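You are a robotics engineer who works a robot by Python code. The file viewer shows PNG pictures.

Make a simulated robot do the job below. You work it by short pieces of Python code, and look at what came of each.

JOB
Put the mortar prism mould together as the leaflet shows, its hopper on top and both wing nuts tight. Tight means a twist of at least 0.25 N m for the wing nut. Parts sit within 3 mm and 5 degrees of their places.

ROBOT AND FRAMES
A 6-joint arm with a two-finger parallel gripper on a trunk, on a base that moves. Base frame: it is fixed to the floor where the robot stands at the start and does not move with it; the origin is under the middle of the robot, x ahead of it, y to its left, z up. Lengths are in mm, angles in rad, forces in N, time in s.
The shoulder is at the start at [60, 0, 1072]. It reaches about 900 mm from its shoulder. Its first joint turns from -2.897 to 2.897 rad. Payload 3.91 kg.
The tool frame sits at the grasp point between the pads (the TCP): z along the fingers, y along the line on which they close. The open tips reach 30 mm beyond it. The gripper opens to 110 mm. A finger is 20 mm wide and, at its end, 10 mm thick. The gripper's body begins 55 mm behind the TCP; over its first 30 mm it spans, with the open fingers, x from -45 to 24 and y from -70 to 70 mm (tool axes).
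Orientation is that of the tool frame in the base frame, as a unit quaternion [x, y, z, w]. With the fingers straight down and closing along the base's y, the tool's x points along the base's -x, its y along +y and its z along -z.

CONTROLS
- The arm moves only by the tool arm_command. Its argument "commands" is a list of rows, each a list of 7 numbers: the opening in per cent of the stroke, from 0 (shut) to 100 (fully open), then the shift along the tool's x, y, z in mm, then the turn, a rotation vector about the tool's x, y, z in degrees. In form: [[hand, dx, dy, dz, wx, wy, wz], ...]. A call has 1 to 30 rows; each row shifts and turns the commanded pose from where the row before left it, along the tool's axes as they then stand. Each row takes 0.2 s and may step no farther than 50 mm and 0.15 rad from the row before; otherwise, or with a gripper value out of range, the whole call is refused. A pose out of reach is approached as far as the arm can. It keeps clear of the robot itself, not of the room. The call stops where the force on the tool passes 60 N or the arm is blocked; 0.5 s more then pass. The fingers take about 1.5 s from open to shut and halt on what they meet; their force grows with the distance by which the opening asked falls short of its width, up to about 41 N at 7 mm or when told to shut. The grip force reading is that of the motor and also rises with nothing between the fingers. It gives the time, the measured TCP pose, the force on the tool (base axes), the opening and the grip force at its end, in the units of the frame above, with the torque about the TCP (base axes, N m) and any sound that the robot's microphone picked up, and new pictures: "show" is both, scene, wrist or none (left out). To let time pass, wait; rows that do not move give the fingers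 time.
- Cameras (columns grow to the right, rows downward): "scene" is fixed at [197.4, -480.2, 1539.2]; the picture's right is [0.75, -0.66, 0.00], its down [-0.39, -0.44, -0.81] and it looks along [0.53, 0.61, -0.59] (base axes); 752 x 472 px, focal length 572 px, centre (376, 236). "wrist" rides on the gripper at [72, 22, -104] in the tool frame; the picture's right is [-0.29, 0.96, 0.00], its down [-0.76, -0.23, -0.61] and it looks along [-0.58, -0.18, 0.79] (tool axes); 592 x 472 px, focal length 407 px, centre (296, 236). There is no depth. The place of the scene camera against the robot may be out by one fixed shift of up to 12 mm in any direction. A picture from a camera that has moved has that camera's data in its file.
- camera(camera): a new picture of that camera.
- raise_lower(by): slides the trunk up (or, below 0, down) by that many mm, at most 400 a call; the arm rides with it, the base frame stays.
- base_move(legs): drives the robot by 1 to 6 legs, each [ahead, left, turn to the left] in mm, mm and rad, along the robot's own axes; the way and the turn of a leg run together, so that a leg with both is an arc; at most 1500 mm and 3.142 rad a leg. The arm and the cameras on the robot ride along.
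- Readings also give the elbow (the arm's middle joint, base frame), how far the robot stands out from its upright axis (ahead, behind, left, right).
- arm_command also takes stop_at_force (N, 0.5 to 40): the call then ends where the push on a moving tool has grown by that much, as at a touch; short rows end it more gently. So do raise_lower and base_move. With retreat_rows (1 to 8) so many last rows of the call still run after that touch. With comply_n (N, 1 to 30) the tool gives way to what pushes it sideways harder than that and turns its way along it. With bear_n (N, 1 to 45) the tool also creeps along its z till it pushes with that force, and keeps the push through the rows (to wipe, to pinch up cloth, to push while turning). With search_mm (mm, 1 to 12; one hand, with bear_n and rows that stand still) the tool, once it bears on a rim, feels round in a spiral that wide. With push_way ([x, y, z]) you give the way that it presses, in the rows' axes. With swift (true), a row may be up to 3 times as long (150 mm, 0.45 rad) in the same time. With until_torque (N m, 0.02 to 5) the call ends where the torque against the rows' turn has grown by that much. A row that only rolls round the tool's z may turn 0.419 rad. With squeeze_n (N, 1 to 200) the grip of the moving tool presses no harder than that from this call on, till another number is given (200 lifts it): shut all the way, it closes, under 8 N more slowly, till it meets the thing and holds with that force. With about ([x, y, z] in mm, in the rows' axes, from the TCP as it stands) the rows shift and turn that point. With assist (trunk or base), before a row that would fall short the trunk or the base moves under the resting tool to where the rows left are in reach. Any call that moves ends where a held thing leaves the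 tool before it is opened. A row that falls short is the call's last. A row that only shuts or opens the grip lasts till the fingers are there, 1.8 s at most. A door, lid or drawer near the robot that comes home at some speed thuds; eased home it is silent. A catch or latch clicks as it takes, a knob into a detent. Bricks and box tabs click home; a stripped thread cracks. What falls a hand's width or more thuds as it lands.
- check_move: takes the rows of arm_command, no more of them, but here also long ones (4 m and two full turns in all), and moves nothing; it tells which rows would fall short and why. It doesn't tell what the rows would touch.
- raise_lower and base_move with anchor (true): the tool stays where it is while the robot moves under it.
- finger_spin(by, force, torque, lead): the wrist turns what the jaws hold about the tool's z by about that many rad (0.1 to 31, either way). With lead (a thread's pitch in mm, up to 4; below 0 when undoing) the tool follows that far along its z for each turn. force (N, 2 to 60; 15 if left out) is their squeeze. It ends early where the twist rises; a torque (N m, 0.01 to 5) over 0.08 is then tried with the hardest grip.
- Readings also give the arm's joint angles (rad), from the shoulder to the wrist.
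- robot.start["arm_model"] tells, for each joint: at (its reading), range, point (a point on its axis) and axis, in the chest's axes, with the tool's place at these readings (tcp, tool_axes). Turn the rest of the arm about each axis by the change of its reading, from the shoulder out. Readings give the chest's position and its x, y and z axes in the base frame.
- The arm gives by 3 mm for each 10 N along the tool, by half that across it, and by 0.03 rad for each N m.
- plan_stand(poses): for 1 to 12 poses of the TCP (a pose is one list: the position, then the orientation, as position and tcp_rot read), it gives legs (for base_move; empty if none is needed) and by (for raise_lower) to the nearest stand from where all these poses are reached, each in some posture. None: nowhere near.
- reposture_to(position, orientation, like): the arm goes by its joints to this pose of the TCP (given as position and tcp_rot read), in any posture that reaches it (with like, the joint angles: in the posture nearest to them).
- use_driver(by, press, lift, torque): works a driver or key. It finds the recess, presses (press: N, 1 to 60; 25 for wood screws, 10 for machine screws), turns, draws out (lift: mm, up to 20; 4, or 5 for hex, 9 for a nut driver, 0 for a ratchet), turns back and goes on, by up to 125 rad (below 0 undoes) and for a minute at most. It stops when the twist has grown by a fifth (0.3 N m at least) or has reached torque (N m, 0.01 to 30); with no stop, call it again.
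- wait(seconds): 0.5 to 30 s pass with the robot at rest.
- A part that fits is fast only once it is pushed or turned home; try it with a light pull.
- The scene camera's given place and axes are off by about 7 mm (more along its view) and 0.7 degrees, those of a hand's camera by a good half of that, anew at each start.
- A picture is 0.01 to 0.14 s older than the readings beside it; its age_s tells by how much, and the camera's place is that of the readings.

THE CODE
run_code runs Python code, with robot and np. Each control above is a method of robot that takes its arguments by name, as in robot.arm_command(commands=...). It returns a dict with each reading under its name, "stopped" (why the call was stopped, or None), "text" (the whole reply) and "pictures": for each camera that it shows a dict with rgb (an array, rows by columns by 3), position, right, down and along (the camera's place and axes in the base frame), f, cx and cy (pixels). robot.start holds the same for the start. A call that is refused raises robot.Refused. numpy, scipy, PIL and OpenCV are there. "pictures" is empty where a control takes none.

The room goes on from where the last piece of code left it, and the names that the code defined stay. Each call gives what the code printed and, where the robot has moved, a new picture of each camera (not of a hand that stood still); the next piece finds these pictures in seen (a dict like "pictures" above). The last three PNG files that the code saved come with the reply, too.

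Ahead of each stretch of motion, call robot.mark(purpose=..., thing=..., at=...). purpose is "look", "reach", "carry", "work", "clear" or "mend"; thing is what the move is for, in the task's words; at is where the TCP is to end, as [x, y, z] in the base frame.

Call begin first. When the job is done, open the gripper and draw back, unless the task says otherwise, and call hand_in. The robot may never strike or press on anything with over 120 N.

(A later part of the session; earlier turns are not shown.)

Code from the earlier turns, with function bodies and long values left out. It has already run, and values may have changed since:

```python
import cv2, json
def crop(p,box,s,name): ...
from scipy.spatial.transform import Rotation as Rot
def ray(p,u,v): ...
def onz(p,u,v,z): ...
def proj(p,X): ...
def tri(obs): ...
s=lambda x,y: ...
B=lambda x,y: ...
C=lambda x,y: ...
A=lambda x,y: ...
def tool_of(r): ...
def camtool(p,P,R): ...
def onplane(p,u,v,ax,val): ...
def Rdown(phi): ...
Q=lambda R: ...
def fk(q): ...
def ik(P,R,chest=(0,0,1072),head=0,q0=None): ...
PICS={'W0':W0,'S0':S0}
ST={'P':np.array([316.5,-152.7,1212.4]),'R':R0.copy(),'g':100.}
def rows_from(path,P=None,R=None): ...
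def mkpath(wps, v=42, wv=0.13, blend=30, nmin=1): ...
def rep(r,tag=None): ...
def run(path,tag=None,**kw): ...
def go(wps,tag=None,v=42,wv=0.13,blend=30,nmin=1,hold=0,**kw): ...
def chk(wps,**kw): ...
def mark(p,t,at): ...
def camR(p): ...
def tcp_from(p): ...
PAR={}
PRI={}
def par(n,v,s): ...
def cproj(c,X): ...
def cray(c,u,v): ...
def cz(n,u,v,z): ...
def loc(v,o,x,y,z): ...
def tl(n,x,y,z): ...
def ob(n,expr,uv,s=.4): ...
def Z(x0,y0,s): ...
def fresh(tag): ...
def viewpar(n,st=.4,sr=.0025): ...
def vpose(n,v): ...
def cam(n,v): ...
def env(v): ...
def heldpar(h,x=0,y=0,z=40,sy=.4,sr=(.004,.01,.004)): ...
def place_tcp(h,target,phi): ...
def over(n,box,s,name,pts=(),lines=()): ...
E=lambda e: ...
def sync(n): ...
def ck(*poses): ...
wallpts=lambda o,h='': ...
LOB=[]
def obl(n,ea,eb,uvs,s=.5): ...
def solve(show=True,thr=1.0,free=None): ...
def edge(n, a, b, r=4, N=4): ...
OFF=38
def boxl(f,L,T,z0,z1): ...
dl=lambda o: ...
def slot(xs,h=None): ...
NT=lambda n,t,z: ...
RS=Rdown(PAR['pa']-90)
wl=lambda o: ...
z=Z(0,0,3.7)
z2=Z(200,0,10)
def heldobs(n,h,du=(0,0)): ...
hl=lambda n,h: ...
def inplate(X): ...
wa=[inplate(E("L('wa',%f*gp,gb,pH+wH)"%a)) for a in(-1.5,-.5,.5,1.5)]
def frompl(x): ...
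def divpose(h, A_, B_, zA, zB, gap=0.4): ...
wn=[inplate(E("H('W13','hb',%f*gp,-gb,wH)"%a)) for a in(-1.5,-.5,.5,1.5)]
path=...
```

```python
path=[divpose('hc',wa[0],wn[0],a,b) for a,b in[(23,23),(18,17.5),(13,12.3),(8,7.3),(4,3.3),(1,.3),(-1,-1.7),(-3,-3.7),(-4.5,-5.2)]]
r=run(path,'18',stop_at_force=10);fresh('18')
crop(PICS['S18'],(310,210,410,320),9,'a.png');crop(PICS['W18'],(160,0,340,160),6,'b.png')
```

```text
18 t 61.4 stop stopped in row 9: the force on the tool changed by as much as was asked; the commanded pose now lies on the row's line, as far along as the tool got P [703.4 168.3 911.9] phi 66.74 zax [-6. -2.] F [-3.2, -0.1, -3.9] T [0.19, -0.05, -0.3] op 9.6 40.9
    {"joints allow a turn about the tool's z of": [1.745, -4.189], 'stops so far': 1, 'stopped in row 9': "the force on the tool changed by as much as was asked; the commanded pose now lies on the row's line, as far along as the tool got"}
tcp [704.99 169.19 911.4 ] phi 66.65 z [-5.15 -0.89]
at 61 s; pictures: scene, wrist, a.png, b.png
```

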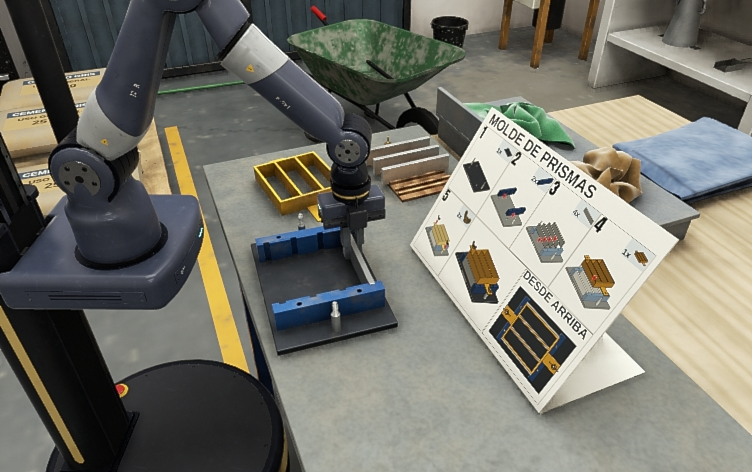

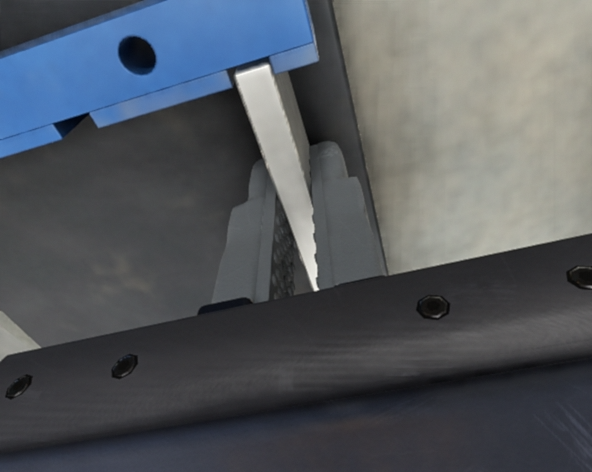

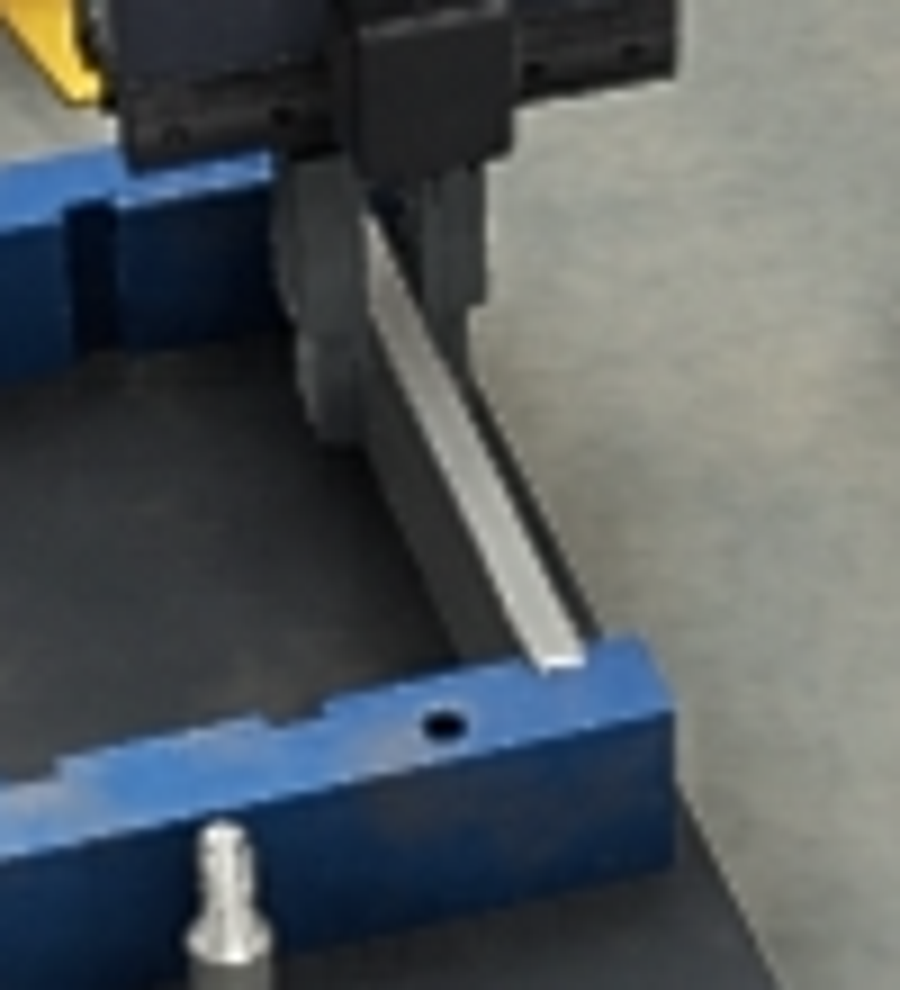

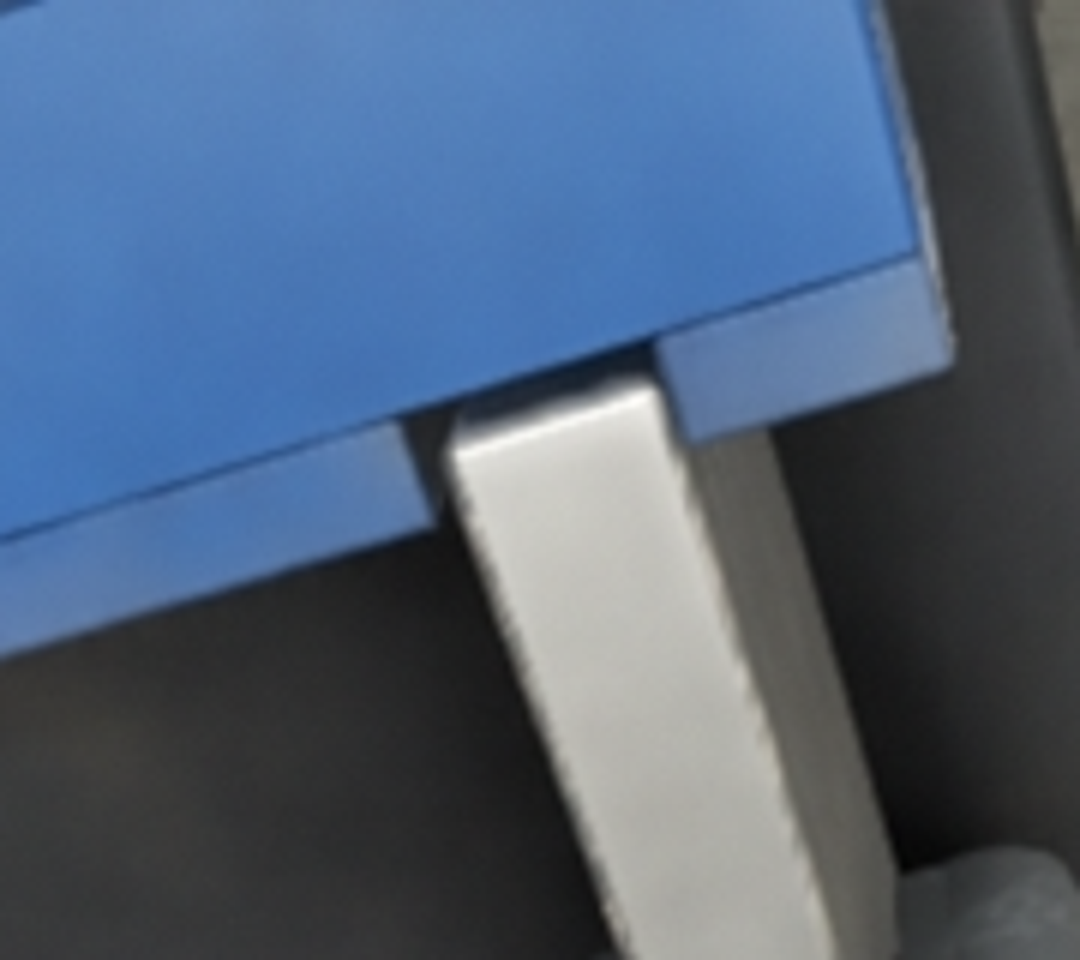

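```python
def next_div(tagprev,done,o,name,tag):
    ST['P'],ST['R']=tcp_from(PICS['W'+tagprev]);P=ST['P'].copy();R=ST['R'].copy()
    G=loc(PAR,o,OFF,0,0);RG=Rdown(PAR[o+'a'])
    mark('clear',done,P+[0,0,45])
    run([(P,R,20),(P+[0,0,15],R,20),(P+[0,0,45],RS,20)])
    mark('reach',name,[G[0],G[1],908])
    go([(P+[12,8,85],Rdown(72),30),([G[0]-25,G[1]-5,990],Rdown(PAR[o+'a']-3),30),([G[0],G[1],947],RG,30)],tag,wv=.14,blend=25);fresh(tag)
    over('W'+tag,(180,0,592,300),2.5,'a.png',[],sum([dl(k) for k in('d1','d2','d3') if k<=o],[]))
next_div('18','first divider','d3','second divider','19')
```

```text
None t 63.3 stop None P [706.1 169.6 955.7] phi 67.16 zax [ 1. -4.] F [0.3, 0.6, 0.0] T [0.01, 0.01, 0.0] op 21.7 0.1
    {"joints allow a turn about the tool's z of": [1.745, -4.189], 'stops so far': 1}
19 t 67.5 stop None P [972.2 322.3 944.7] phi 162.62 zax [-5. -3.] F [-0.9, 0.0, 0.2] T [-0.02, 0.02, -0.01] op 32.6 0.0
    {"joints allow a turn about the tool's z of": [2.793, -2.967], 'stops so far': 1}
tcp [970.99 322.53 944.46] phi 162.49 z [-5.37 -4.55]
at 68 s; pictures: scene, wrist, a.png
```

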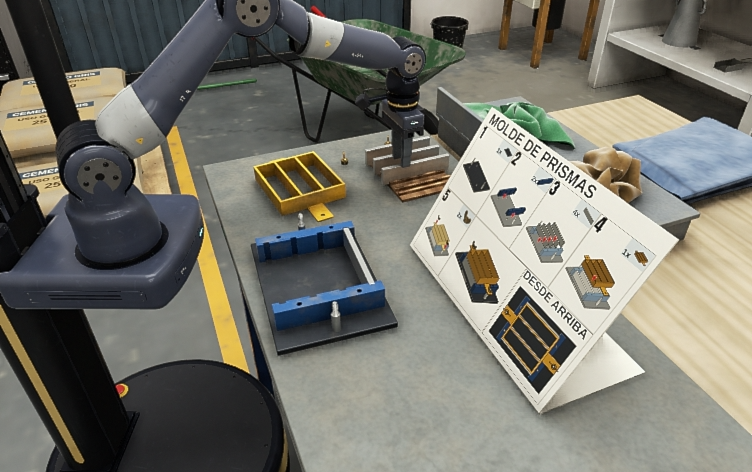

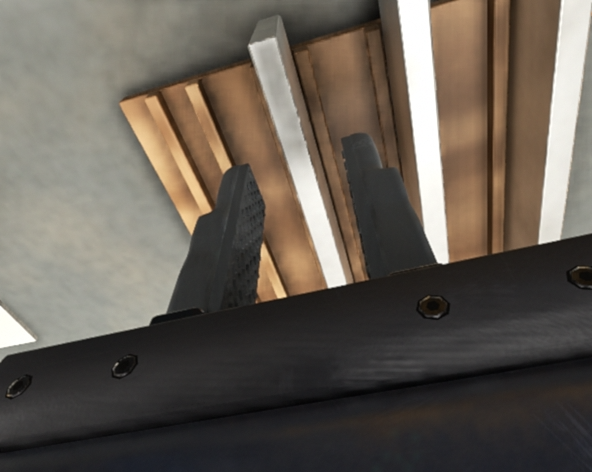

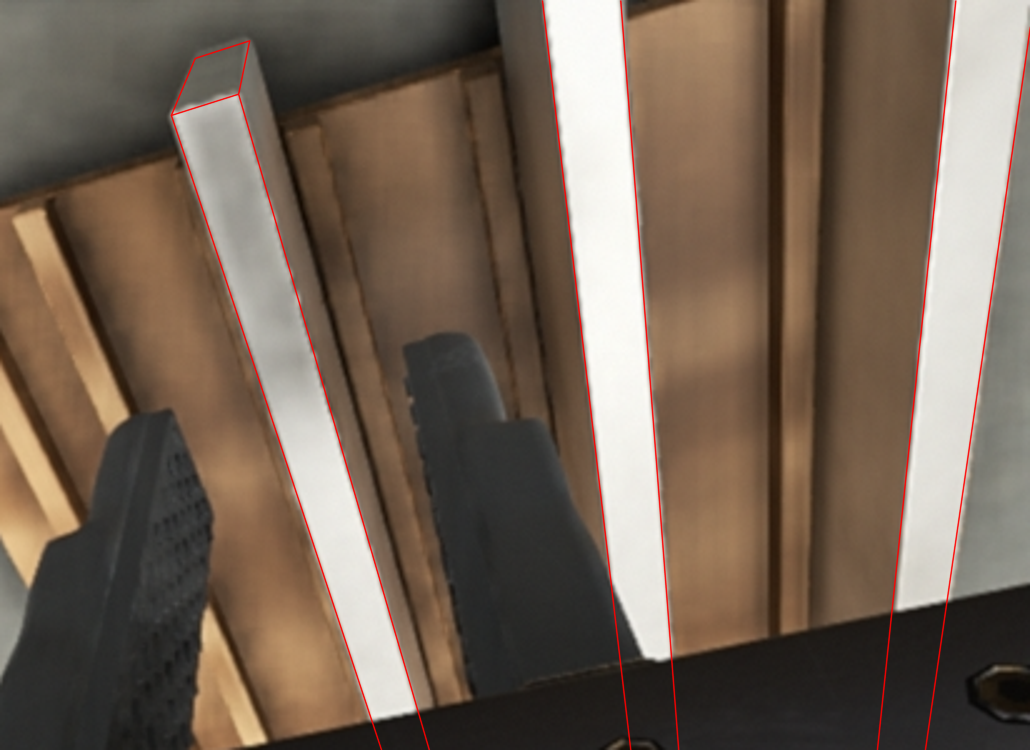

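```python
def take_div(o,k,name,tg,th):
    G=loc(PAR,o,OFF,0,0);RG=Rdown(PAR[o+'a'])
    p=mkpath([([G[0],G[1],909],RG,21)],v=25);p+=[(p[-1][0],p[-1][1],0)]
    r=run(p,tg);fresh(tg)
    assert 8<r['opening']<11 and not r['stopped']
    Ph,Rh,_=divpose('hc',wa[k],wn[k],47,49.5)
    mark('carry',name,[Ph[0],Ph[1],912])
    P=ST['P'].copy()
    wps=[(P+[0,0,30],RG,0),(P+[0,0,80],RG,0),(NT(680,540+12*k,995),Rdown(122),0),([Ph[0],Ph[1],990],Rdown(68),0),(Ph,Rh,0)]
    go(wps,th,v=36,blend=24,hold=1);fresh(th)
    over('W'+th,(0,0,450,200),3.3,'a.png',wallpts('wa','pH+'));over('W'+th,(200,0,320,120),10,'b.png',[],hl('W'+th,'hc'))
take_div('d3',1,'second divider','20','21')
```

```text
20 t 69.2 stop None P [970.5 322.7 906.2] phi 162.39 zax [-3. -8.] F [-1.1, 0.0, 0.9] T [-0.04, -0.07, -0.05] op 9.8 40.8
    {"joints allow a turn about the tool's z of": [2.793, -2.967], 'stops so far': 1}
tcp [969.49 322.18 906.97] phi 162.36 z [-3.42 -6.52]
21 t 73.5 stop None P [658.8 187.1 959.5] phi 67.00 zax [ -8. -24.] F [-0.2, 0.4, -4.6] T [0.17, -0.07, 0.0] op 9.8 41.1
    {"joints allow a turn about the tool's z of": [1.745, -4.189], 'stops so far': 1}
tcp [659.44 188.02 959.34] phi 66.88 z [ -7.88 -24.85]
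at 74 s; pictures: scene, wrist, a.png, b.png
```

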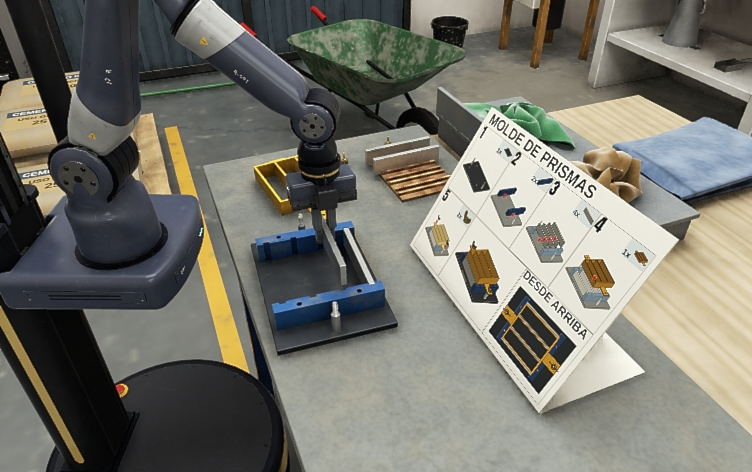

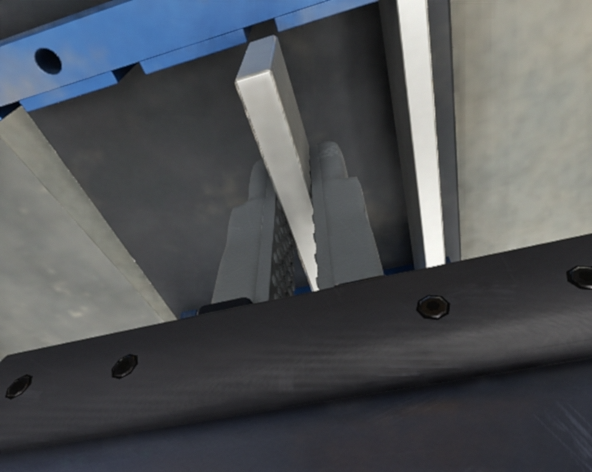

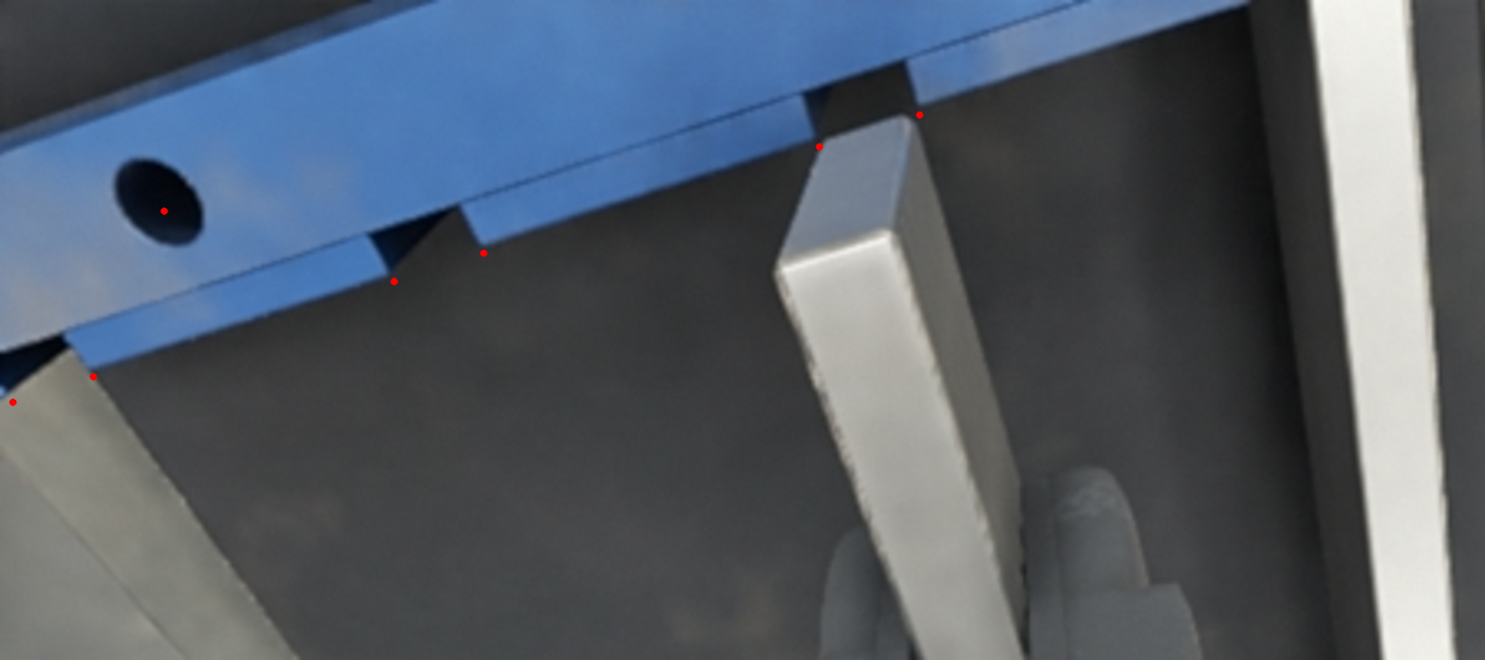

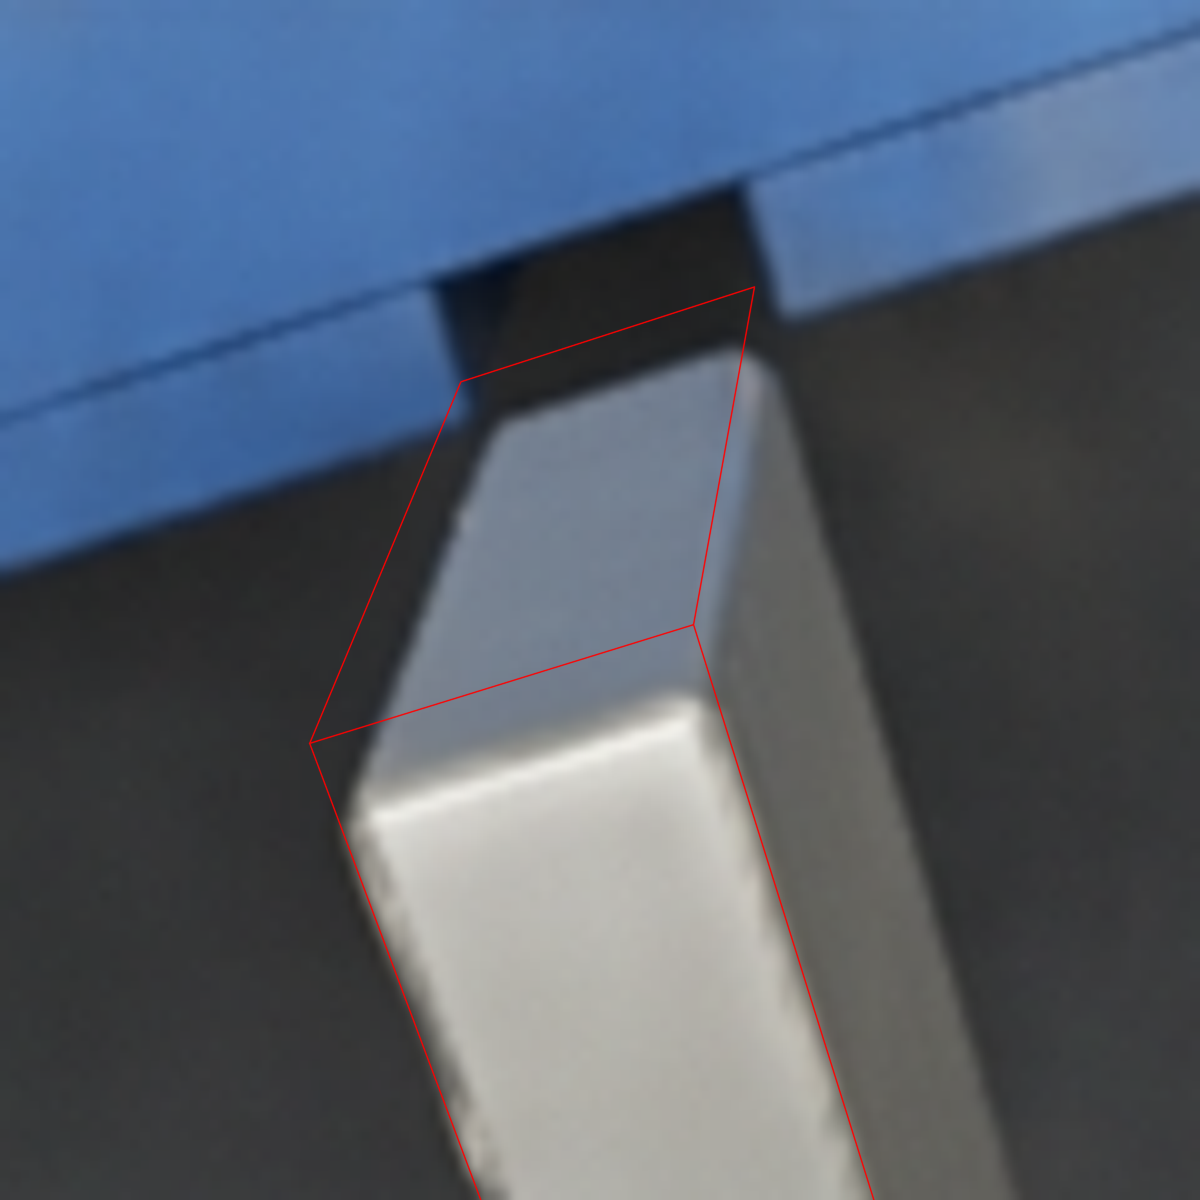

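```python
viewpar('W21',.7);z=Z(0,0,3.3);z2=Z(200,0,10)
for e,uv in [("hs,0",z(159,201)),("-.5*gp+gw,gb",z2(428,279)),("-.5*gp-gw,gb",z2(745,178)),("-.5*gp-gw,wg",z2(785,325)),("-.5*gp+gw,wg",z2(477,423)),(".5*gp-gw,gb",z(460,204)),(".5*gp-gw,wg",z(481,246)),(".5*gp+gw,gb",z(367,233)),(".5*gp+gw,wg",z(390,275)),("1.5*gp-gw,gb",z(63,331))]: ob('W21',"L('wa',%s,pH+wH)"%e,uv)
obl('W21',"L('p',-pW,pL,pH-.7)","L('p',-pW,-pL,pH-.7)",edge('W21',(451,5),(459,250),3),.8)
heldobs('W21','hd',(1.8,6));PRI['hdz']=(40.1,.7);PRI['hdry']=(.004,.004)
solve(['hd','eW21'],free=['hd','eW21'])
def ends(n,h,k): print('ends',inplate(E("H('%s','%s',dL,0,0)"%(n,h))),inplate(E("H('%s','%s',-dL,0,0)"%(n,h))),'grooves',wa[k],wn[k],'cmd',ST['P'],'is',vpose(n,PAR)[0],Rot.from_matrix(vpose(n,PAR)[1]@ST['R'].T).as_rotvec()*1000)
ends('W21','hd',1)
```

```text
eW21tx -0.34±0.14; eW21rx 0.0004±0.0022; eW21ty -0.78±0.12; eW21ry 0.0015±0.0020; eW21tz -0.21±0.20; eW21rz 0.0012±0.0010; hdx -38.13±0.13; hdy -0.06±0.13; hdz 39.78±0.60; hdrx -0.0014±0.0024; hdry 0.0063±0.0027; hdrz -0.0000±0.0017
rms 0.5989038562278984
ends [-26.06 -81.44  47.89] [-26.53  86.59  51.22] grooves [-25.42 -84.38  39.22] [-24.88  84.73  39.33] cmd [658.91 188.61 959.48] is [659.1  187.25 959.13] [-5.47 -0.86  6.56]
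at 74 s; pictures: none, as the robot has not moved
```

```python
def insert(n,h,k,t1,t2):
    sync(n)
    path=[divpose(h,wa[k],wn[k],a,b) for a,b in[(44,46.5),(41.5,43.7),(40,42),(38.5,40.5),(37,39),(35,37),(32,33.5),(28,29)]]
    r=run(path,t1,stop_at_force=5)
    T=np.array(r['wrist_torque'])@tool_of(r)[1][:,1]
    if r['stopped'] or T<-.05: fresh(t1);print('CHECK',T);return
    path=[divpose(h,wa[k],wn[k],a,b) for a,b in[(23,23),(18,17.5),(13,12.3),(8,7.3),(4,3.3),(1,.3),(-1,-1.7),(-3,-3.7),(-4.5,-5.2)]]
    r=run(path,t2,stop_at_force=10);fresh(t2)
    crop(PICS['S'+t2],(245,210,405,350),6,'a.png')
insert('W21','hd',1,'22','23')
```

```text
sync [659.1  187.25 959.13]
22 t 75.7 stop None P [658.5 190.7 938.2] phi 66.59 zax [ -7. -14.] F [1.7, 0.8, -5.2] T [0.18, -0.12, -0.06] op 9.8 40.8
    {"joints allow a turn about the tool's z of": [1.745, -4.189], 'stops so far': 1}
23 t 78.2 stop stopped in row 9: the force on the tool changed by as much as was asked; the commanded pose now lies on the row's line, as far along as the tool got P [659.3 189.6 911.5] phi 66.59 zax [-3. -2.] F [0.4, -0.8, -3.1] T [0.23, -0.16, -0.04] op 9.8 41.0
    {"joints allow a turn about the tool's z of": [1.745, -4.189], 'stops so far': 1, 'stopped in row 9': "the force on the tool changed by as much as was asked; the commanded pose now lies on the row's line, as far along as the tool got"}
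tcp [657.62 190.06 910.95] phi 66.41 z [-3.44 -3.13]
at 78 s; pictures: scene, wrist, a.png
```

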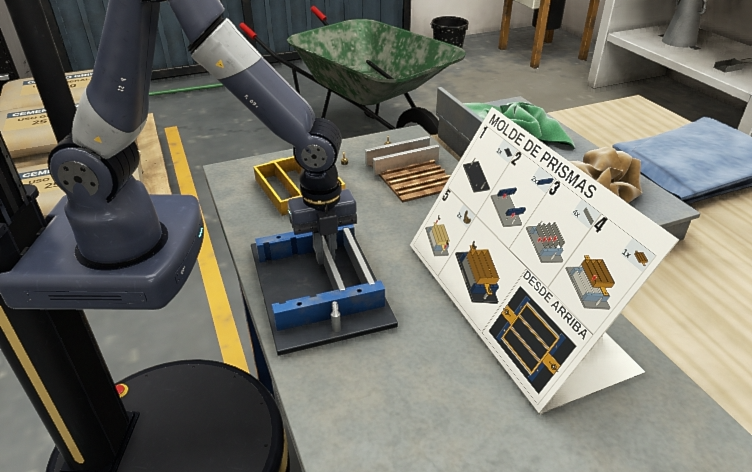

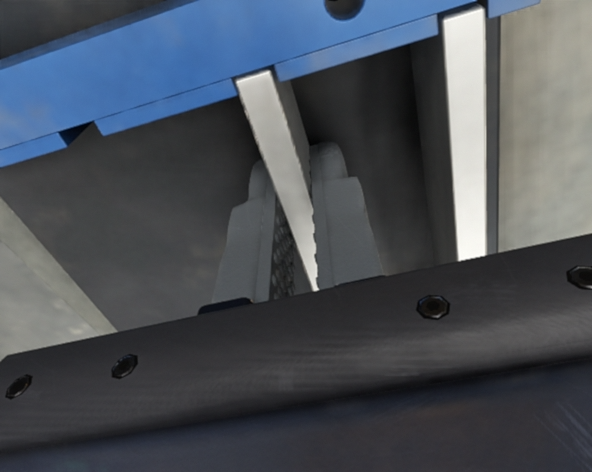

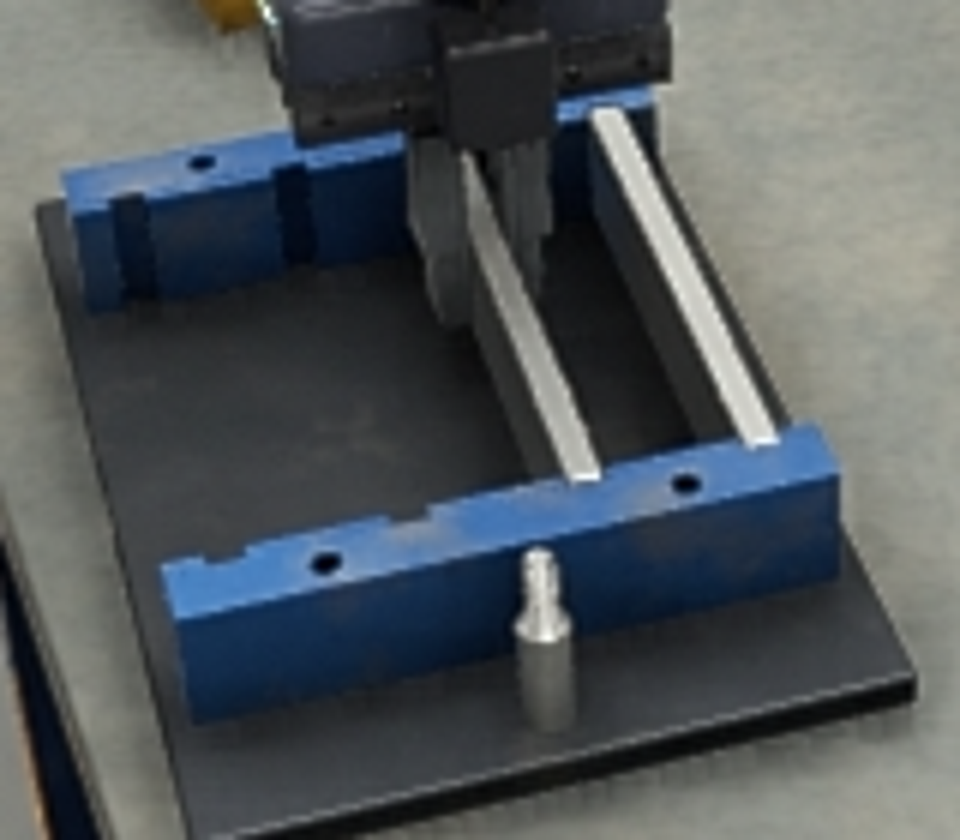

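```python
next_div('23','second divider','d2','third divider','24')
```

```text
None t 79.6 stop None P [656.4 191.4 954.6] phi 66.49 zax [-4. -5.] F [-0.5, 0.1, 0.0] T [-0.02, 0.02, 0.02] op 21.7 0.1
    {"joints allow a turn about the tool's z of": [1.745, -4.189], 'stops so far': 1}
24 t 83.1 stop None P [985.1 368.2 944.4] phi 162.51 zax [-6. -1.] F [0.1, -0.3, 0.1] T [0.0, -0.04, 0.01] op 32.9 0.0
    {"joints allow a turn about the tool's z of": [2.793, -3.142], 'stops so far': 1}
tcp [985.79 367.88 945.18] phi 162.40 z [-6.68 -2.19]
at 83 s; pictures: scene, wrist, a.png
```

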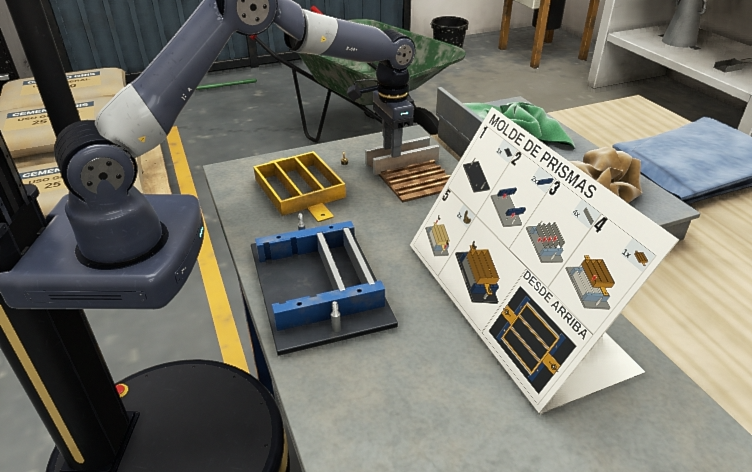

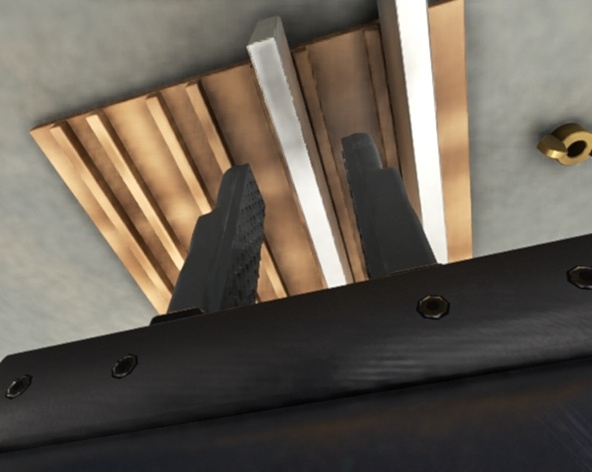

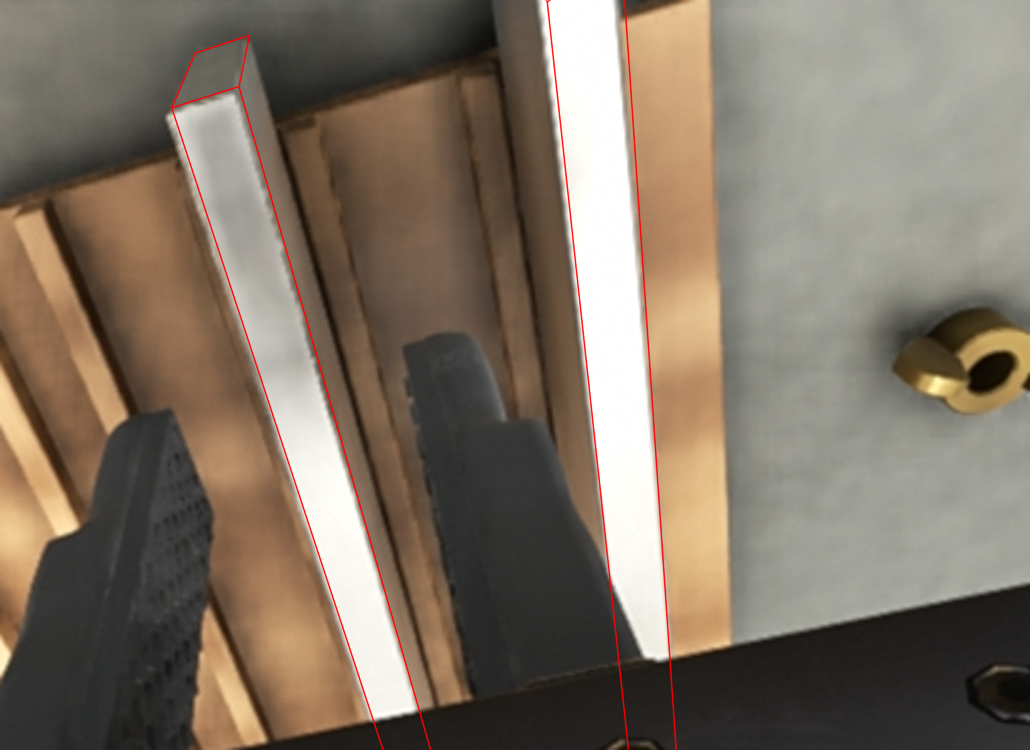

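```python
def take_div(o,k,name,tg,th,h='hd'):
    G=loc(PAR,o,OFF,0,0);RG=Rdown(PAR[o+'a'])
    p=mkpath([([G[0],G[1],909],RG,21)],v=25);p+=[(p[-1][0],p[-1][1],0)]
    r=run(p,tg);fresh(tg)
    assert 8<r['opening']<11 and not r['stopped']
    Ph,Rh,_=divpose(h,wa[k],wn[k],46,48.5)
    mark('carry',name,[Ph[0],Ph[1],911])
    P=ST['P'].copy()
    wps=[(P+[0,0,30],RG,0),(P+[0,0,80],RG,0),(NT(680,540+12*k,995),Rdown(122),0),([Ph[0],Ph[1],990],Rdown(67),0),(Ph,Rh,0)]
    go(wps,th,v=36,blend=24,hold=1);fresh(th)
    over('W'+th,(0,0,450,200),3.3,'a.png',wallpts('wa','pH+'));over('W'+th,(200,0,320,120),10,'b.png',[],hl('W'+th,h))
take_div('d2',2,'third divider','25','26')
```

```text
25 t 84.5 stop None P [985.1 367.5 907.5] phi 162.39 zax [-6.  3.] F [-0.6, 0.1, 0.7] T [0.0, -0.04, -0.03] op 10.0 40.5
    {"joints allow a turn about the tool's z of": [2.793, -3.142], 'stops so far': 1}
tcp [984.38 368.22 907.34] phi 162.35 z [-5.41  5.47]
26 t 88.8 stop None P [613.  209.8 956. ] phi 66.75 zax [-10. -14.] F [0.8, 0.6, -5.2] T [0.17, -0.08, 0.0] op 10.0 40.7
    {"joints allow a turn about the tool's z of": [1.745, -4.014], 'stops so far': 1}
tcp [613.85 209.07 955.73] phi 66.51 z [ -8.96 -11.97]
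at 89 s; pictures: scene, wrist, a.png, b.png
```

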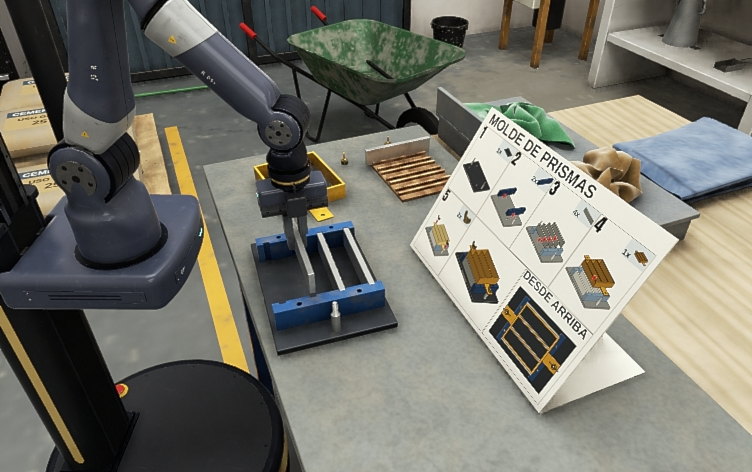

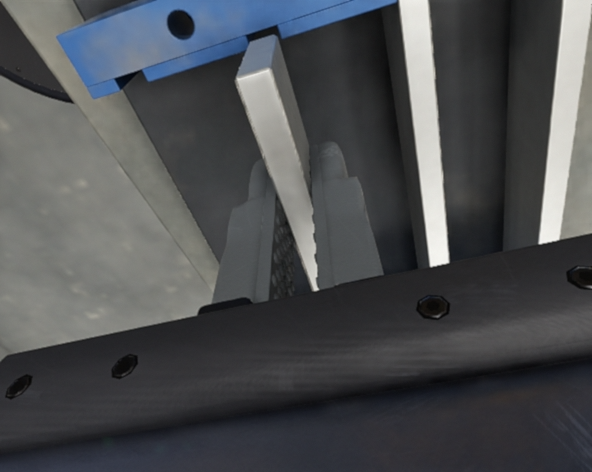

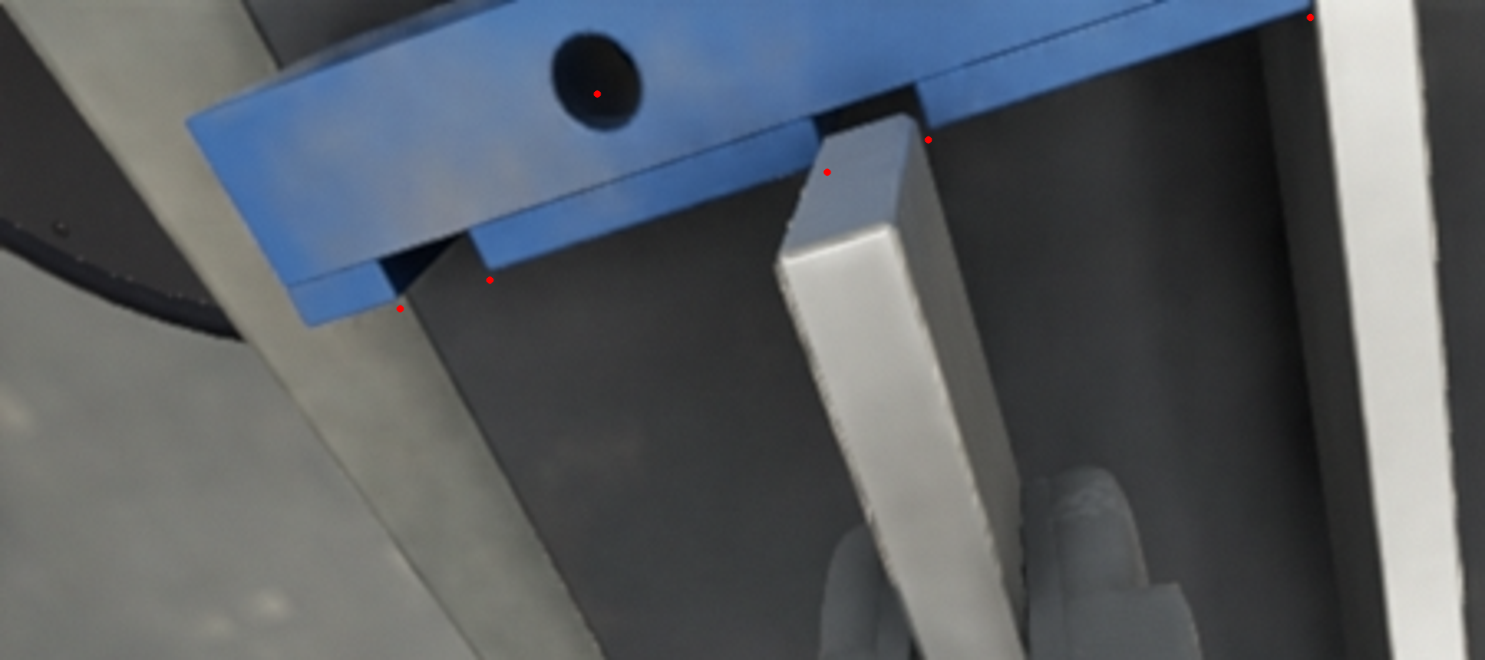

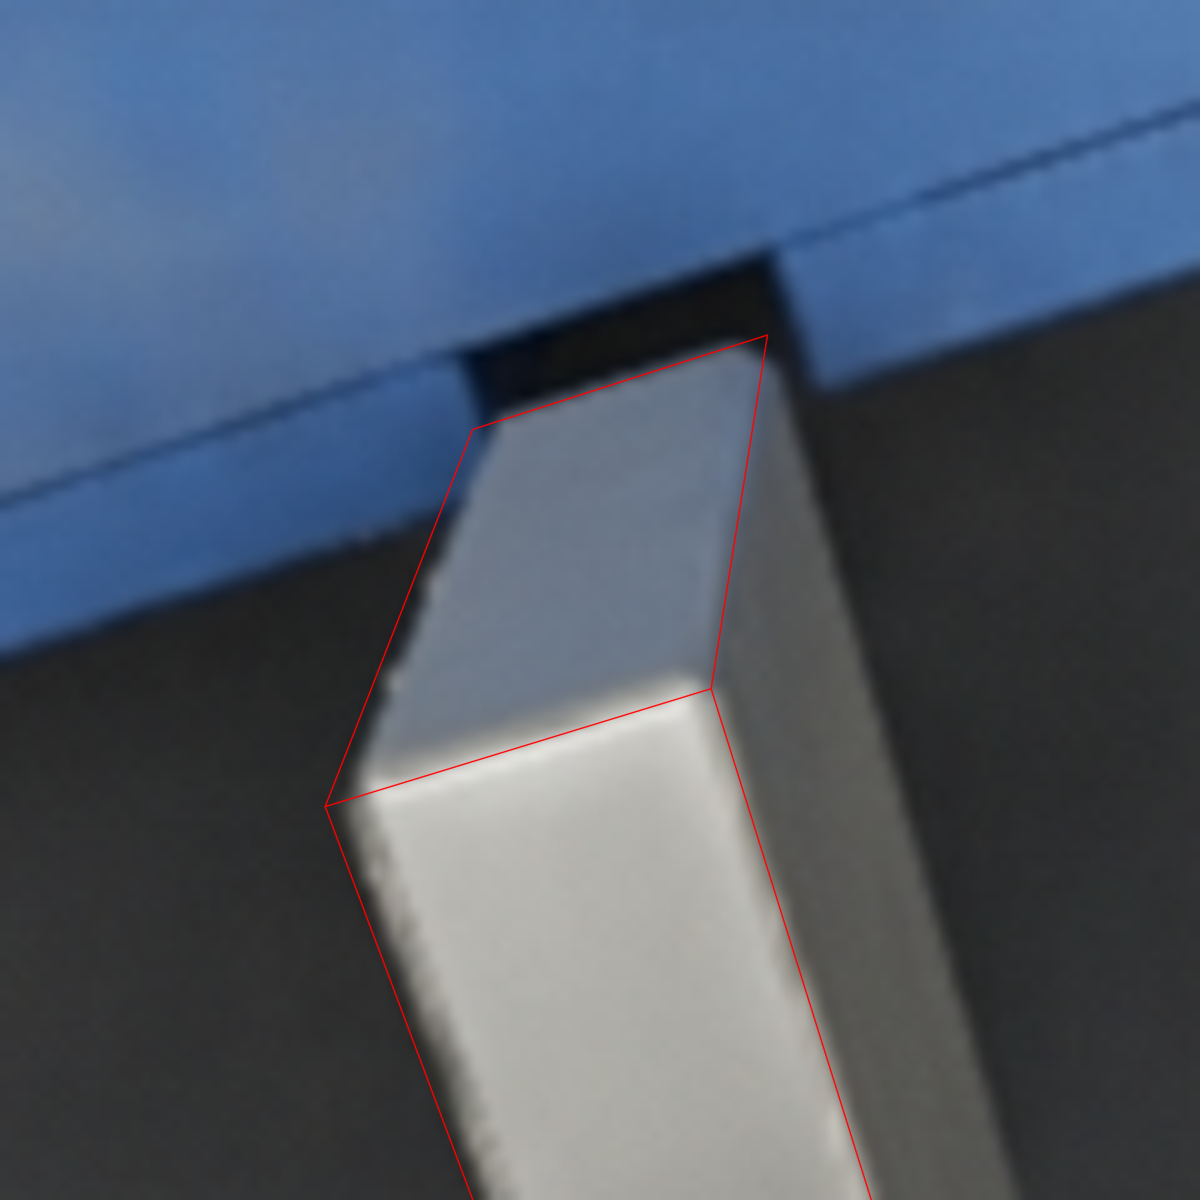

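```python
viewpar('W26',.7);z=Z(0,0,3.3);z2=Z(200,0,10)
for e,uv in [("hs,0",z(597,81)),(".5*gp+gw,gb",z2(452,350)),(".5*gp-gw,gb",z2(775,246)),(".5*gp-gw,wg",z2(819,397)),("1.5*gp-gw,gb",z(469,228)),("1.5*gp-gw,wg",z(491,271)),("1.5*gp+gw,gb",z(377,258)),("1.5*gp+gw,wg",z(398,299)),("wL,wg",z(310,328)),("wL,gb",z(285,287))]: ob('W26',"L('wa',%s,pH+wH)"%e,uv)
obl('W26',"L('p',pW,pL,pH-.7)","L('p',pW,-pL,pH-.7)",edge('W26',(127,98),(215,255),3),.8)
heldobs('W26','he',(2.0,3.9));PRI['hez']=(40.7,.7);PRI['hery']=(.004,.004)
solve(['he','eW26'],free=['he','eW26'])
ends('W26','he',2)
```

```text
eW26tx -0.63±0.15; eW26rx 0.0001±0.0024; eW26ty -0.74±0.12; eW26ry 0.0015±0.0021; eW26tz 0.27±0.31; eW26rz 0.0004±0.0013; hex -38.12±0.12; hey -0.08±0.13; hez 40.46±0.60; herx -0.0017±0.0024; hery 0.0031±0.0028; herz -0.0002±0.0017
rms 0.623850137119057
ends [ 24.36 -83.18  44.31] [25.09 84.86 46.31] grooves [ 24.36 -84.42  39.22] [24.9  84.82 39.19] cmd [613.54 209.37 957.02] is [613.22 208.33 956.  ] [ 6.98  0.75 -1.43]
at 89 s; pictures: none, as the robot has not moved
```

```python
def insert(n,h,k,t1,t2):
    sync(n)
    path=[divpose(h,wa[k],wn[k],a,b) for a,b in[(42,44),(40,42),(38.5,40.5),(37,39),(35,37),(32,33.5),(28,29)]]
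    r=run(path,t1,stop_at_force=5)
    T=np.array(r['wrist_torque'])@tool_of(r)[1][:,1]
    if r['stopped'] or T<-.05: fresh(t1);print('CHECK',T);return
    path=[divpose(h,wa[k],wn[k],a,b) for a,b in[(23,23),(18,17.5),(13,12.3),(8,7.3),(4,3.3),(1,.3),(-1,-1.7),(-3,-3.7),(-4.5,-5.2)]]
    r=run(path,t2,stop_at_force=10);fresh(t2)
    crop(PICS['S'+t2],(245,210,405,350),6,'a.png')
insert('W26','he',2,'27','28')
```

```text
sync [613.22 208.33 956.  ]
27 t 90.7 stop None P [613.7 208.5 939.9] phi 66.59 zax [-10. -18.] F [-1.2, -0.1, -6.5] T [0.17, -0.11, -0.05] op 10.0 41.4
    {"joints allow a turn about the tool's z of": [1.745, -4.014], 'stops so far': 1}
28 t 93.1 stop stopped in row 9: the force on the tool changed by as much as was asked; the commanded pose now lies on the row's line, as far along as the tool got P [613.2 210.1 911. ] phi 66.74 zax [-1. -3.] F [-2.8, 0.6, -4.5] T [0.24, -0.08, -0.02] op 10.0 40.7
    {"joints allow a turn about the tool's z of": [1.745, -4.014], 'stops so far': 1, 'stopped in row 9': "the force on the tool changed by as much as was asked; the commanded pose now lies on the row's line, as far along as the tool got"}
tcp [613.66 208.38 911.29] phi 66.54 z [-0.5  -2.81]
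at 93 s; pictures: scene, wrist, a.png
```

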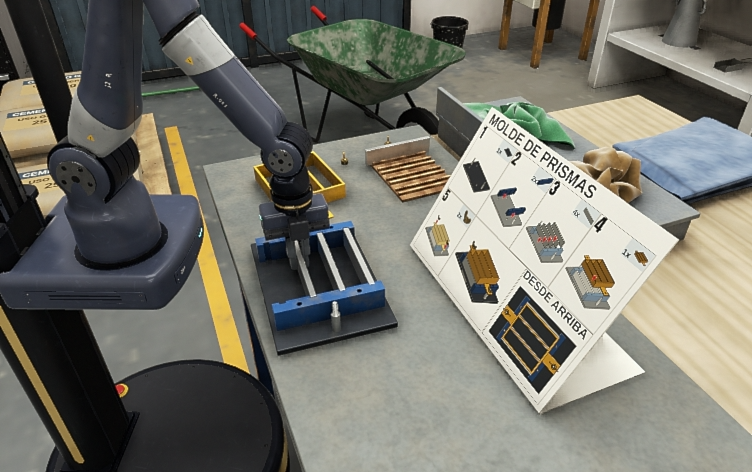

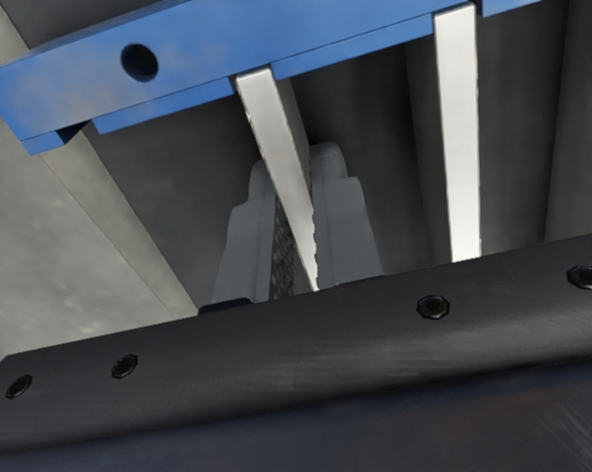

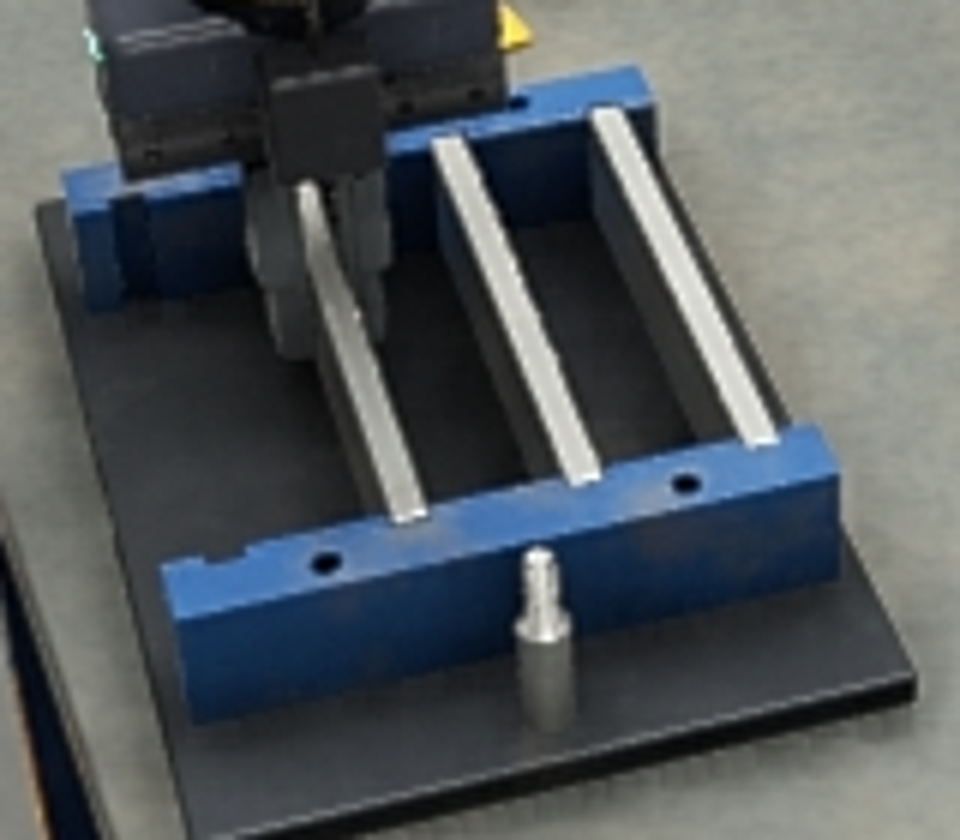

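```python
par('d1x',1037,1);par('d1y',401.0,1);par('d1a',162.35,.2)
next_div('28','third divider','d1','fourth divider','29')
```

```text
None t 95.0 stop None P [614.3 208.6 956.5] phi 67.16 zax [-1. -6.] F [0.1, -0.9, 0.1] T [0.05, 0.0, 0.0] op 21.7 0.0
    {"joints allow a turn about the tool's z of": [1.745, -4.014], 'stops so far': 1}
29 t 99.0 stop None P [1000.3  414.4  945.5] phi 162.51 zax [-5. -5.] F [0.9, -0.8, -0.2] T [0.01, -0.01, -0.02] op 32.8 0.1
    {"joints allow a turn about the tool's z of": [2.793, -3.142], 'stops so far': 1}
tcp [1000.65  413.23  945.91] phi 162.23 z [-4.86 -4.78]
at 99 s; pictures: scene, wrist, a.png
```

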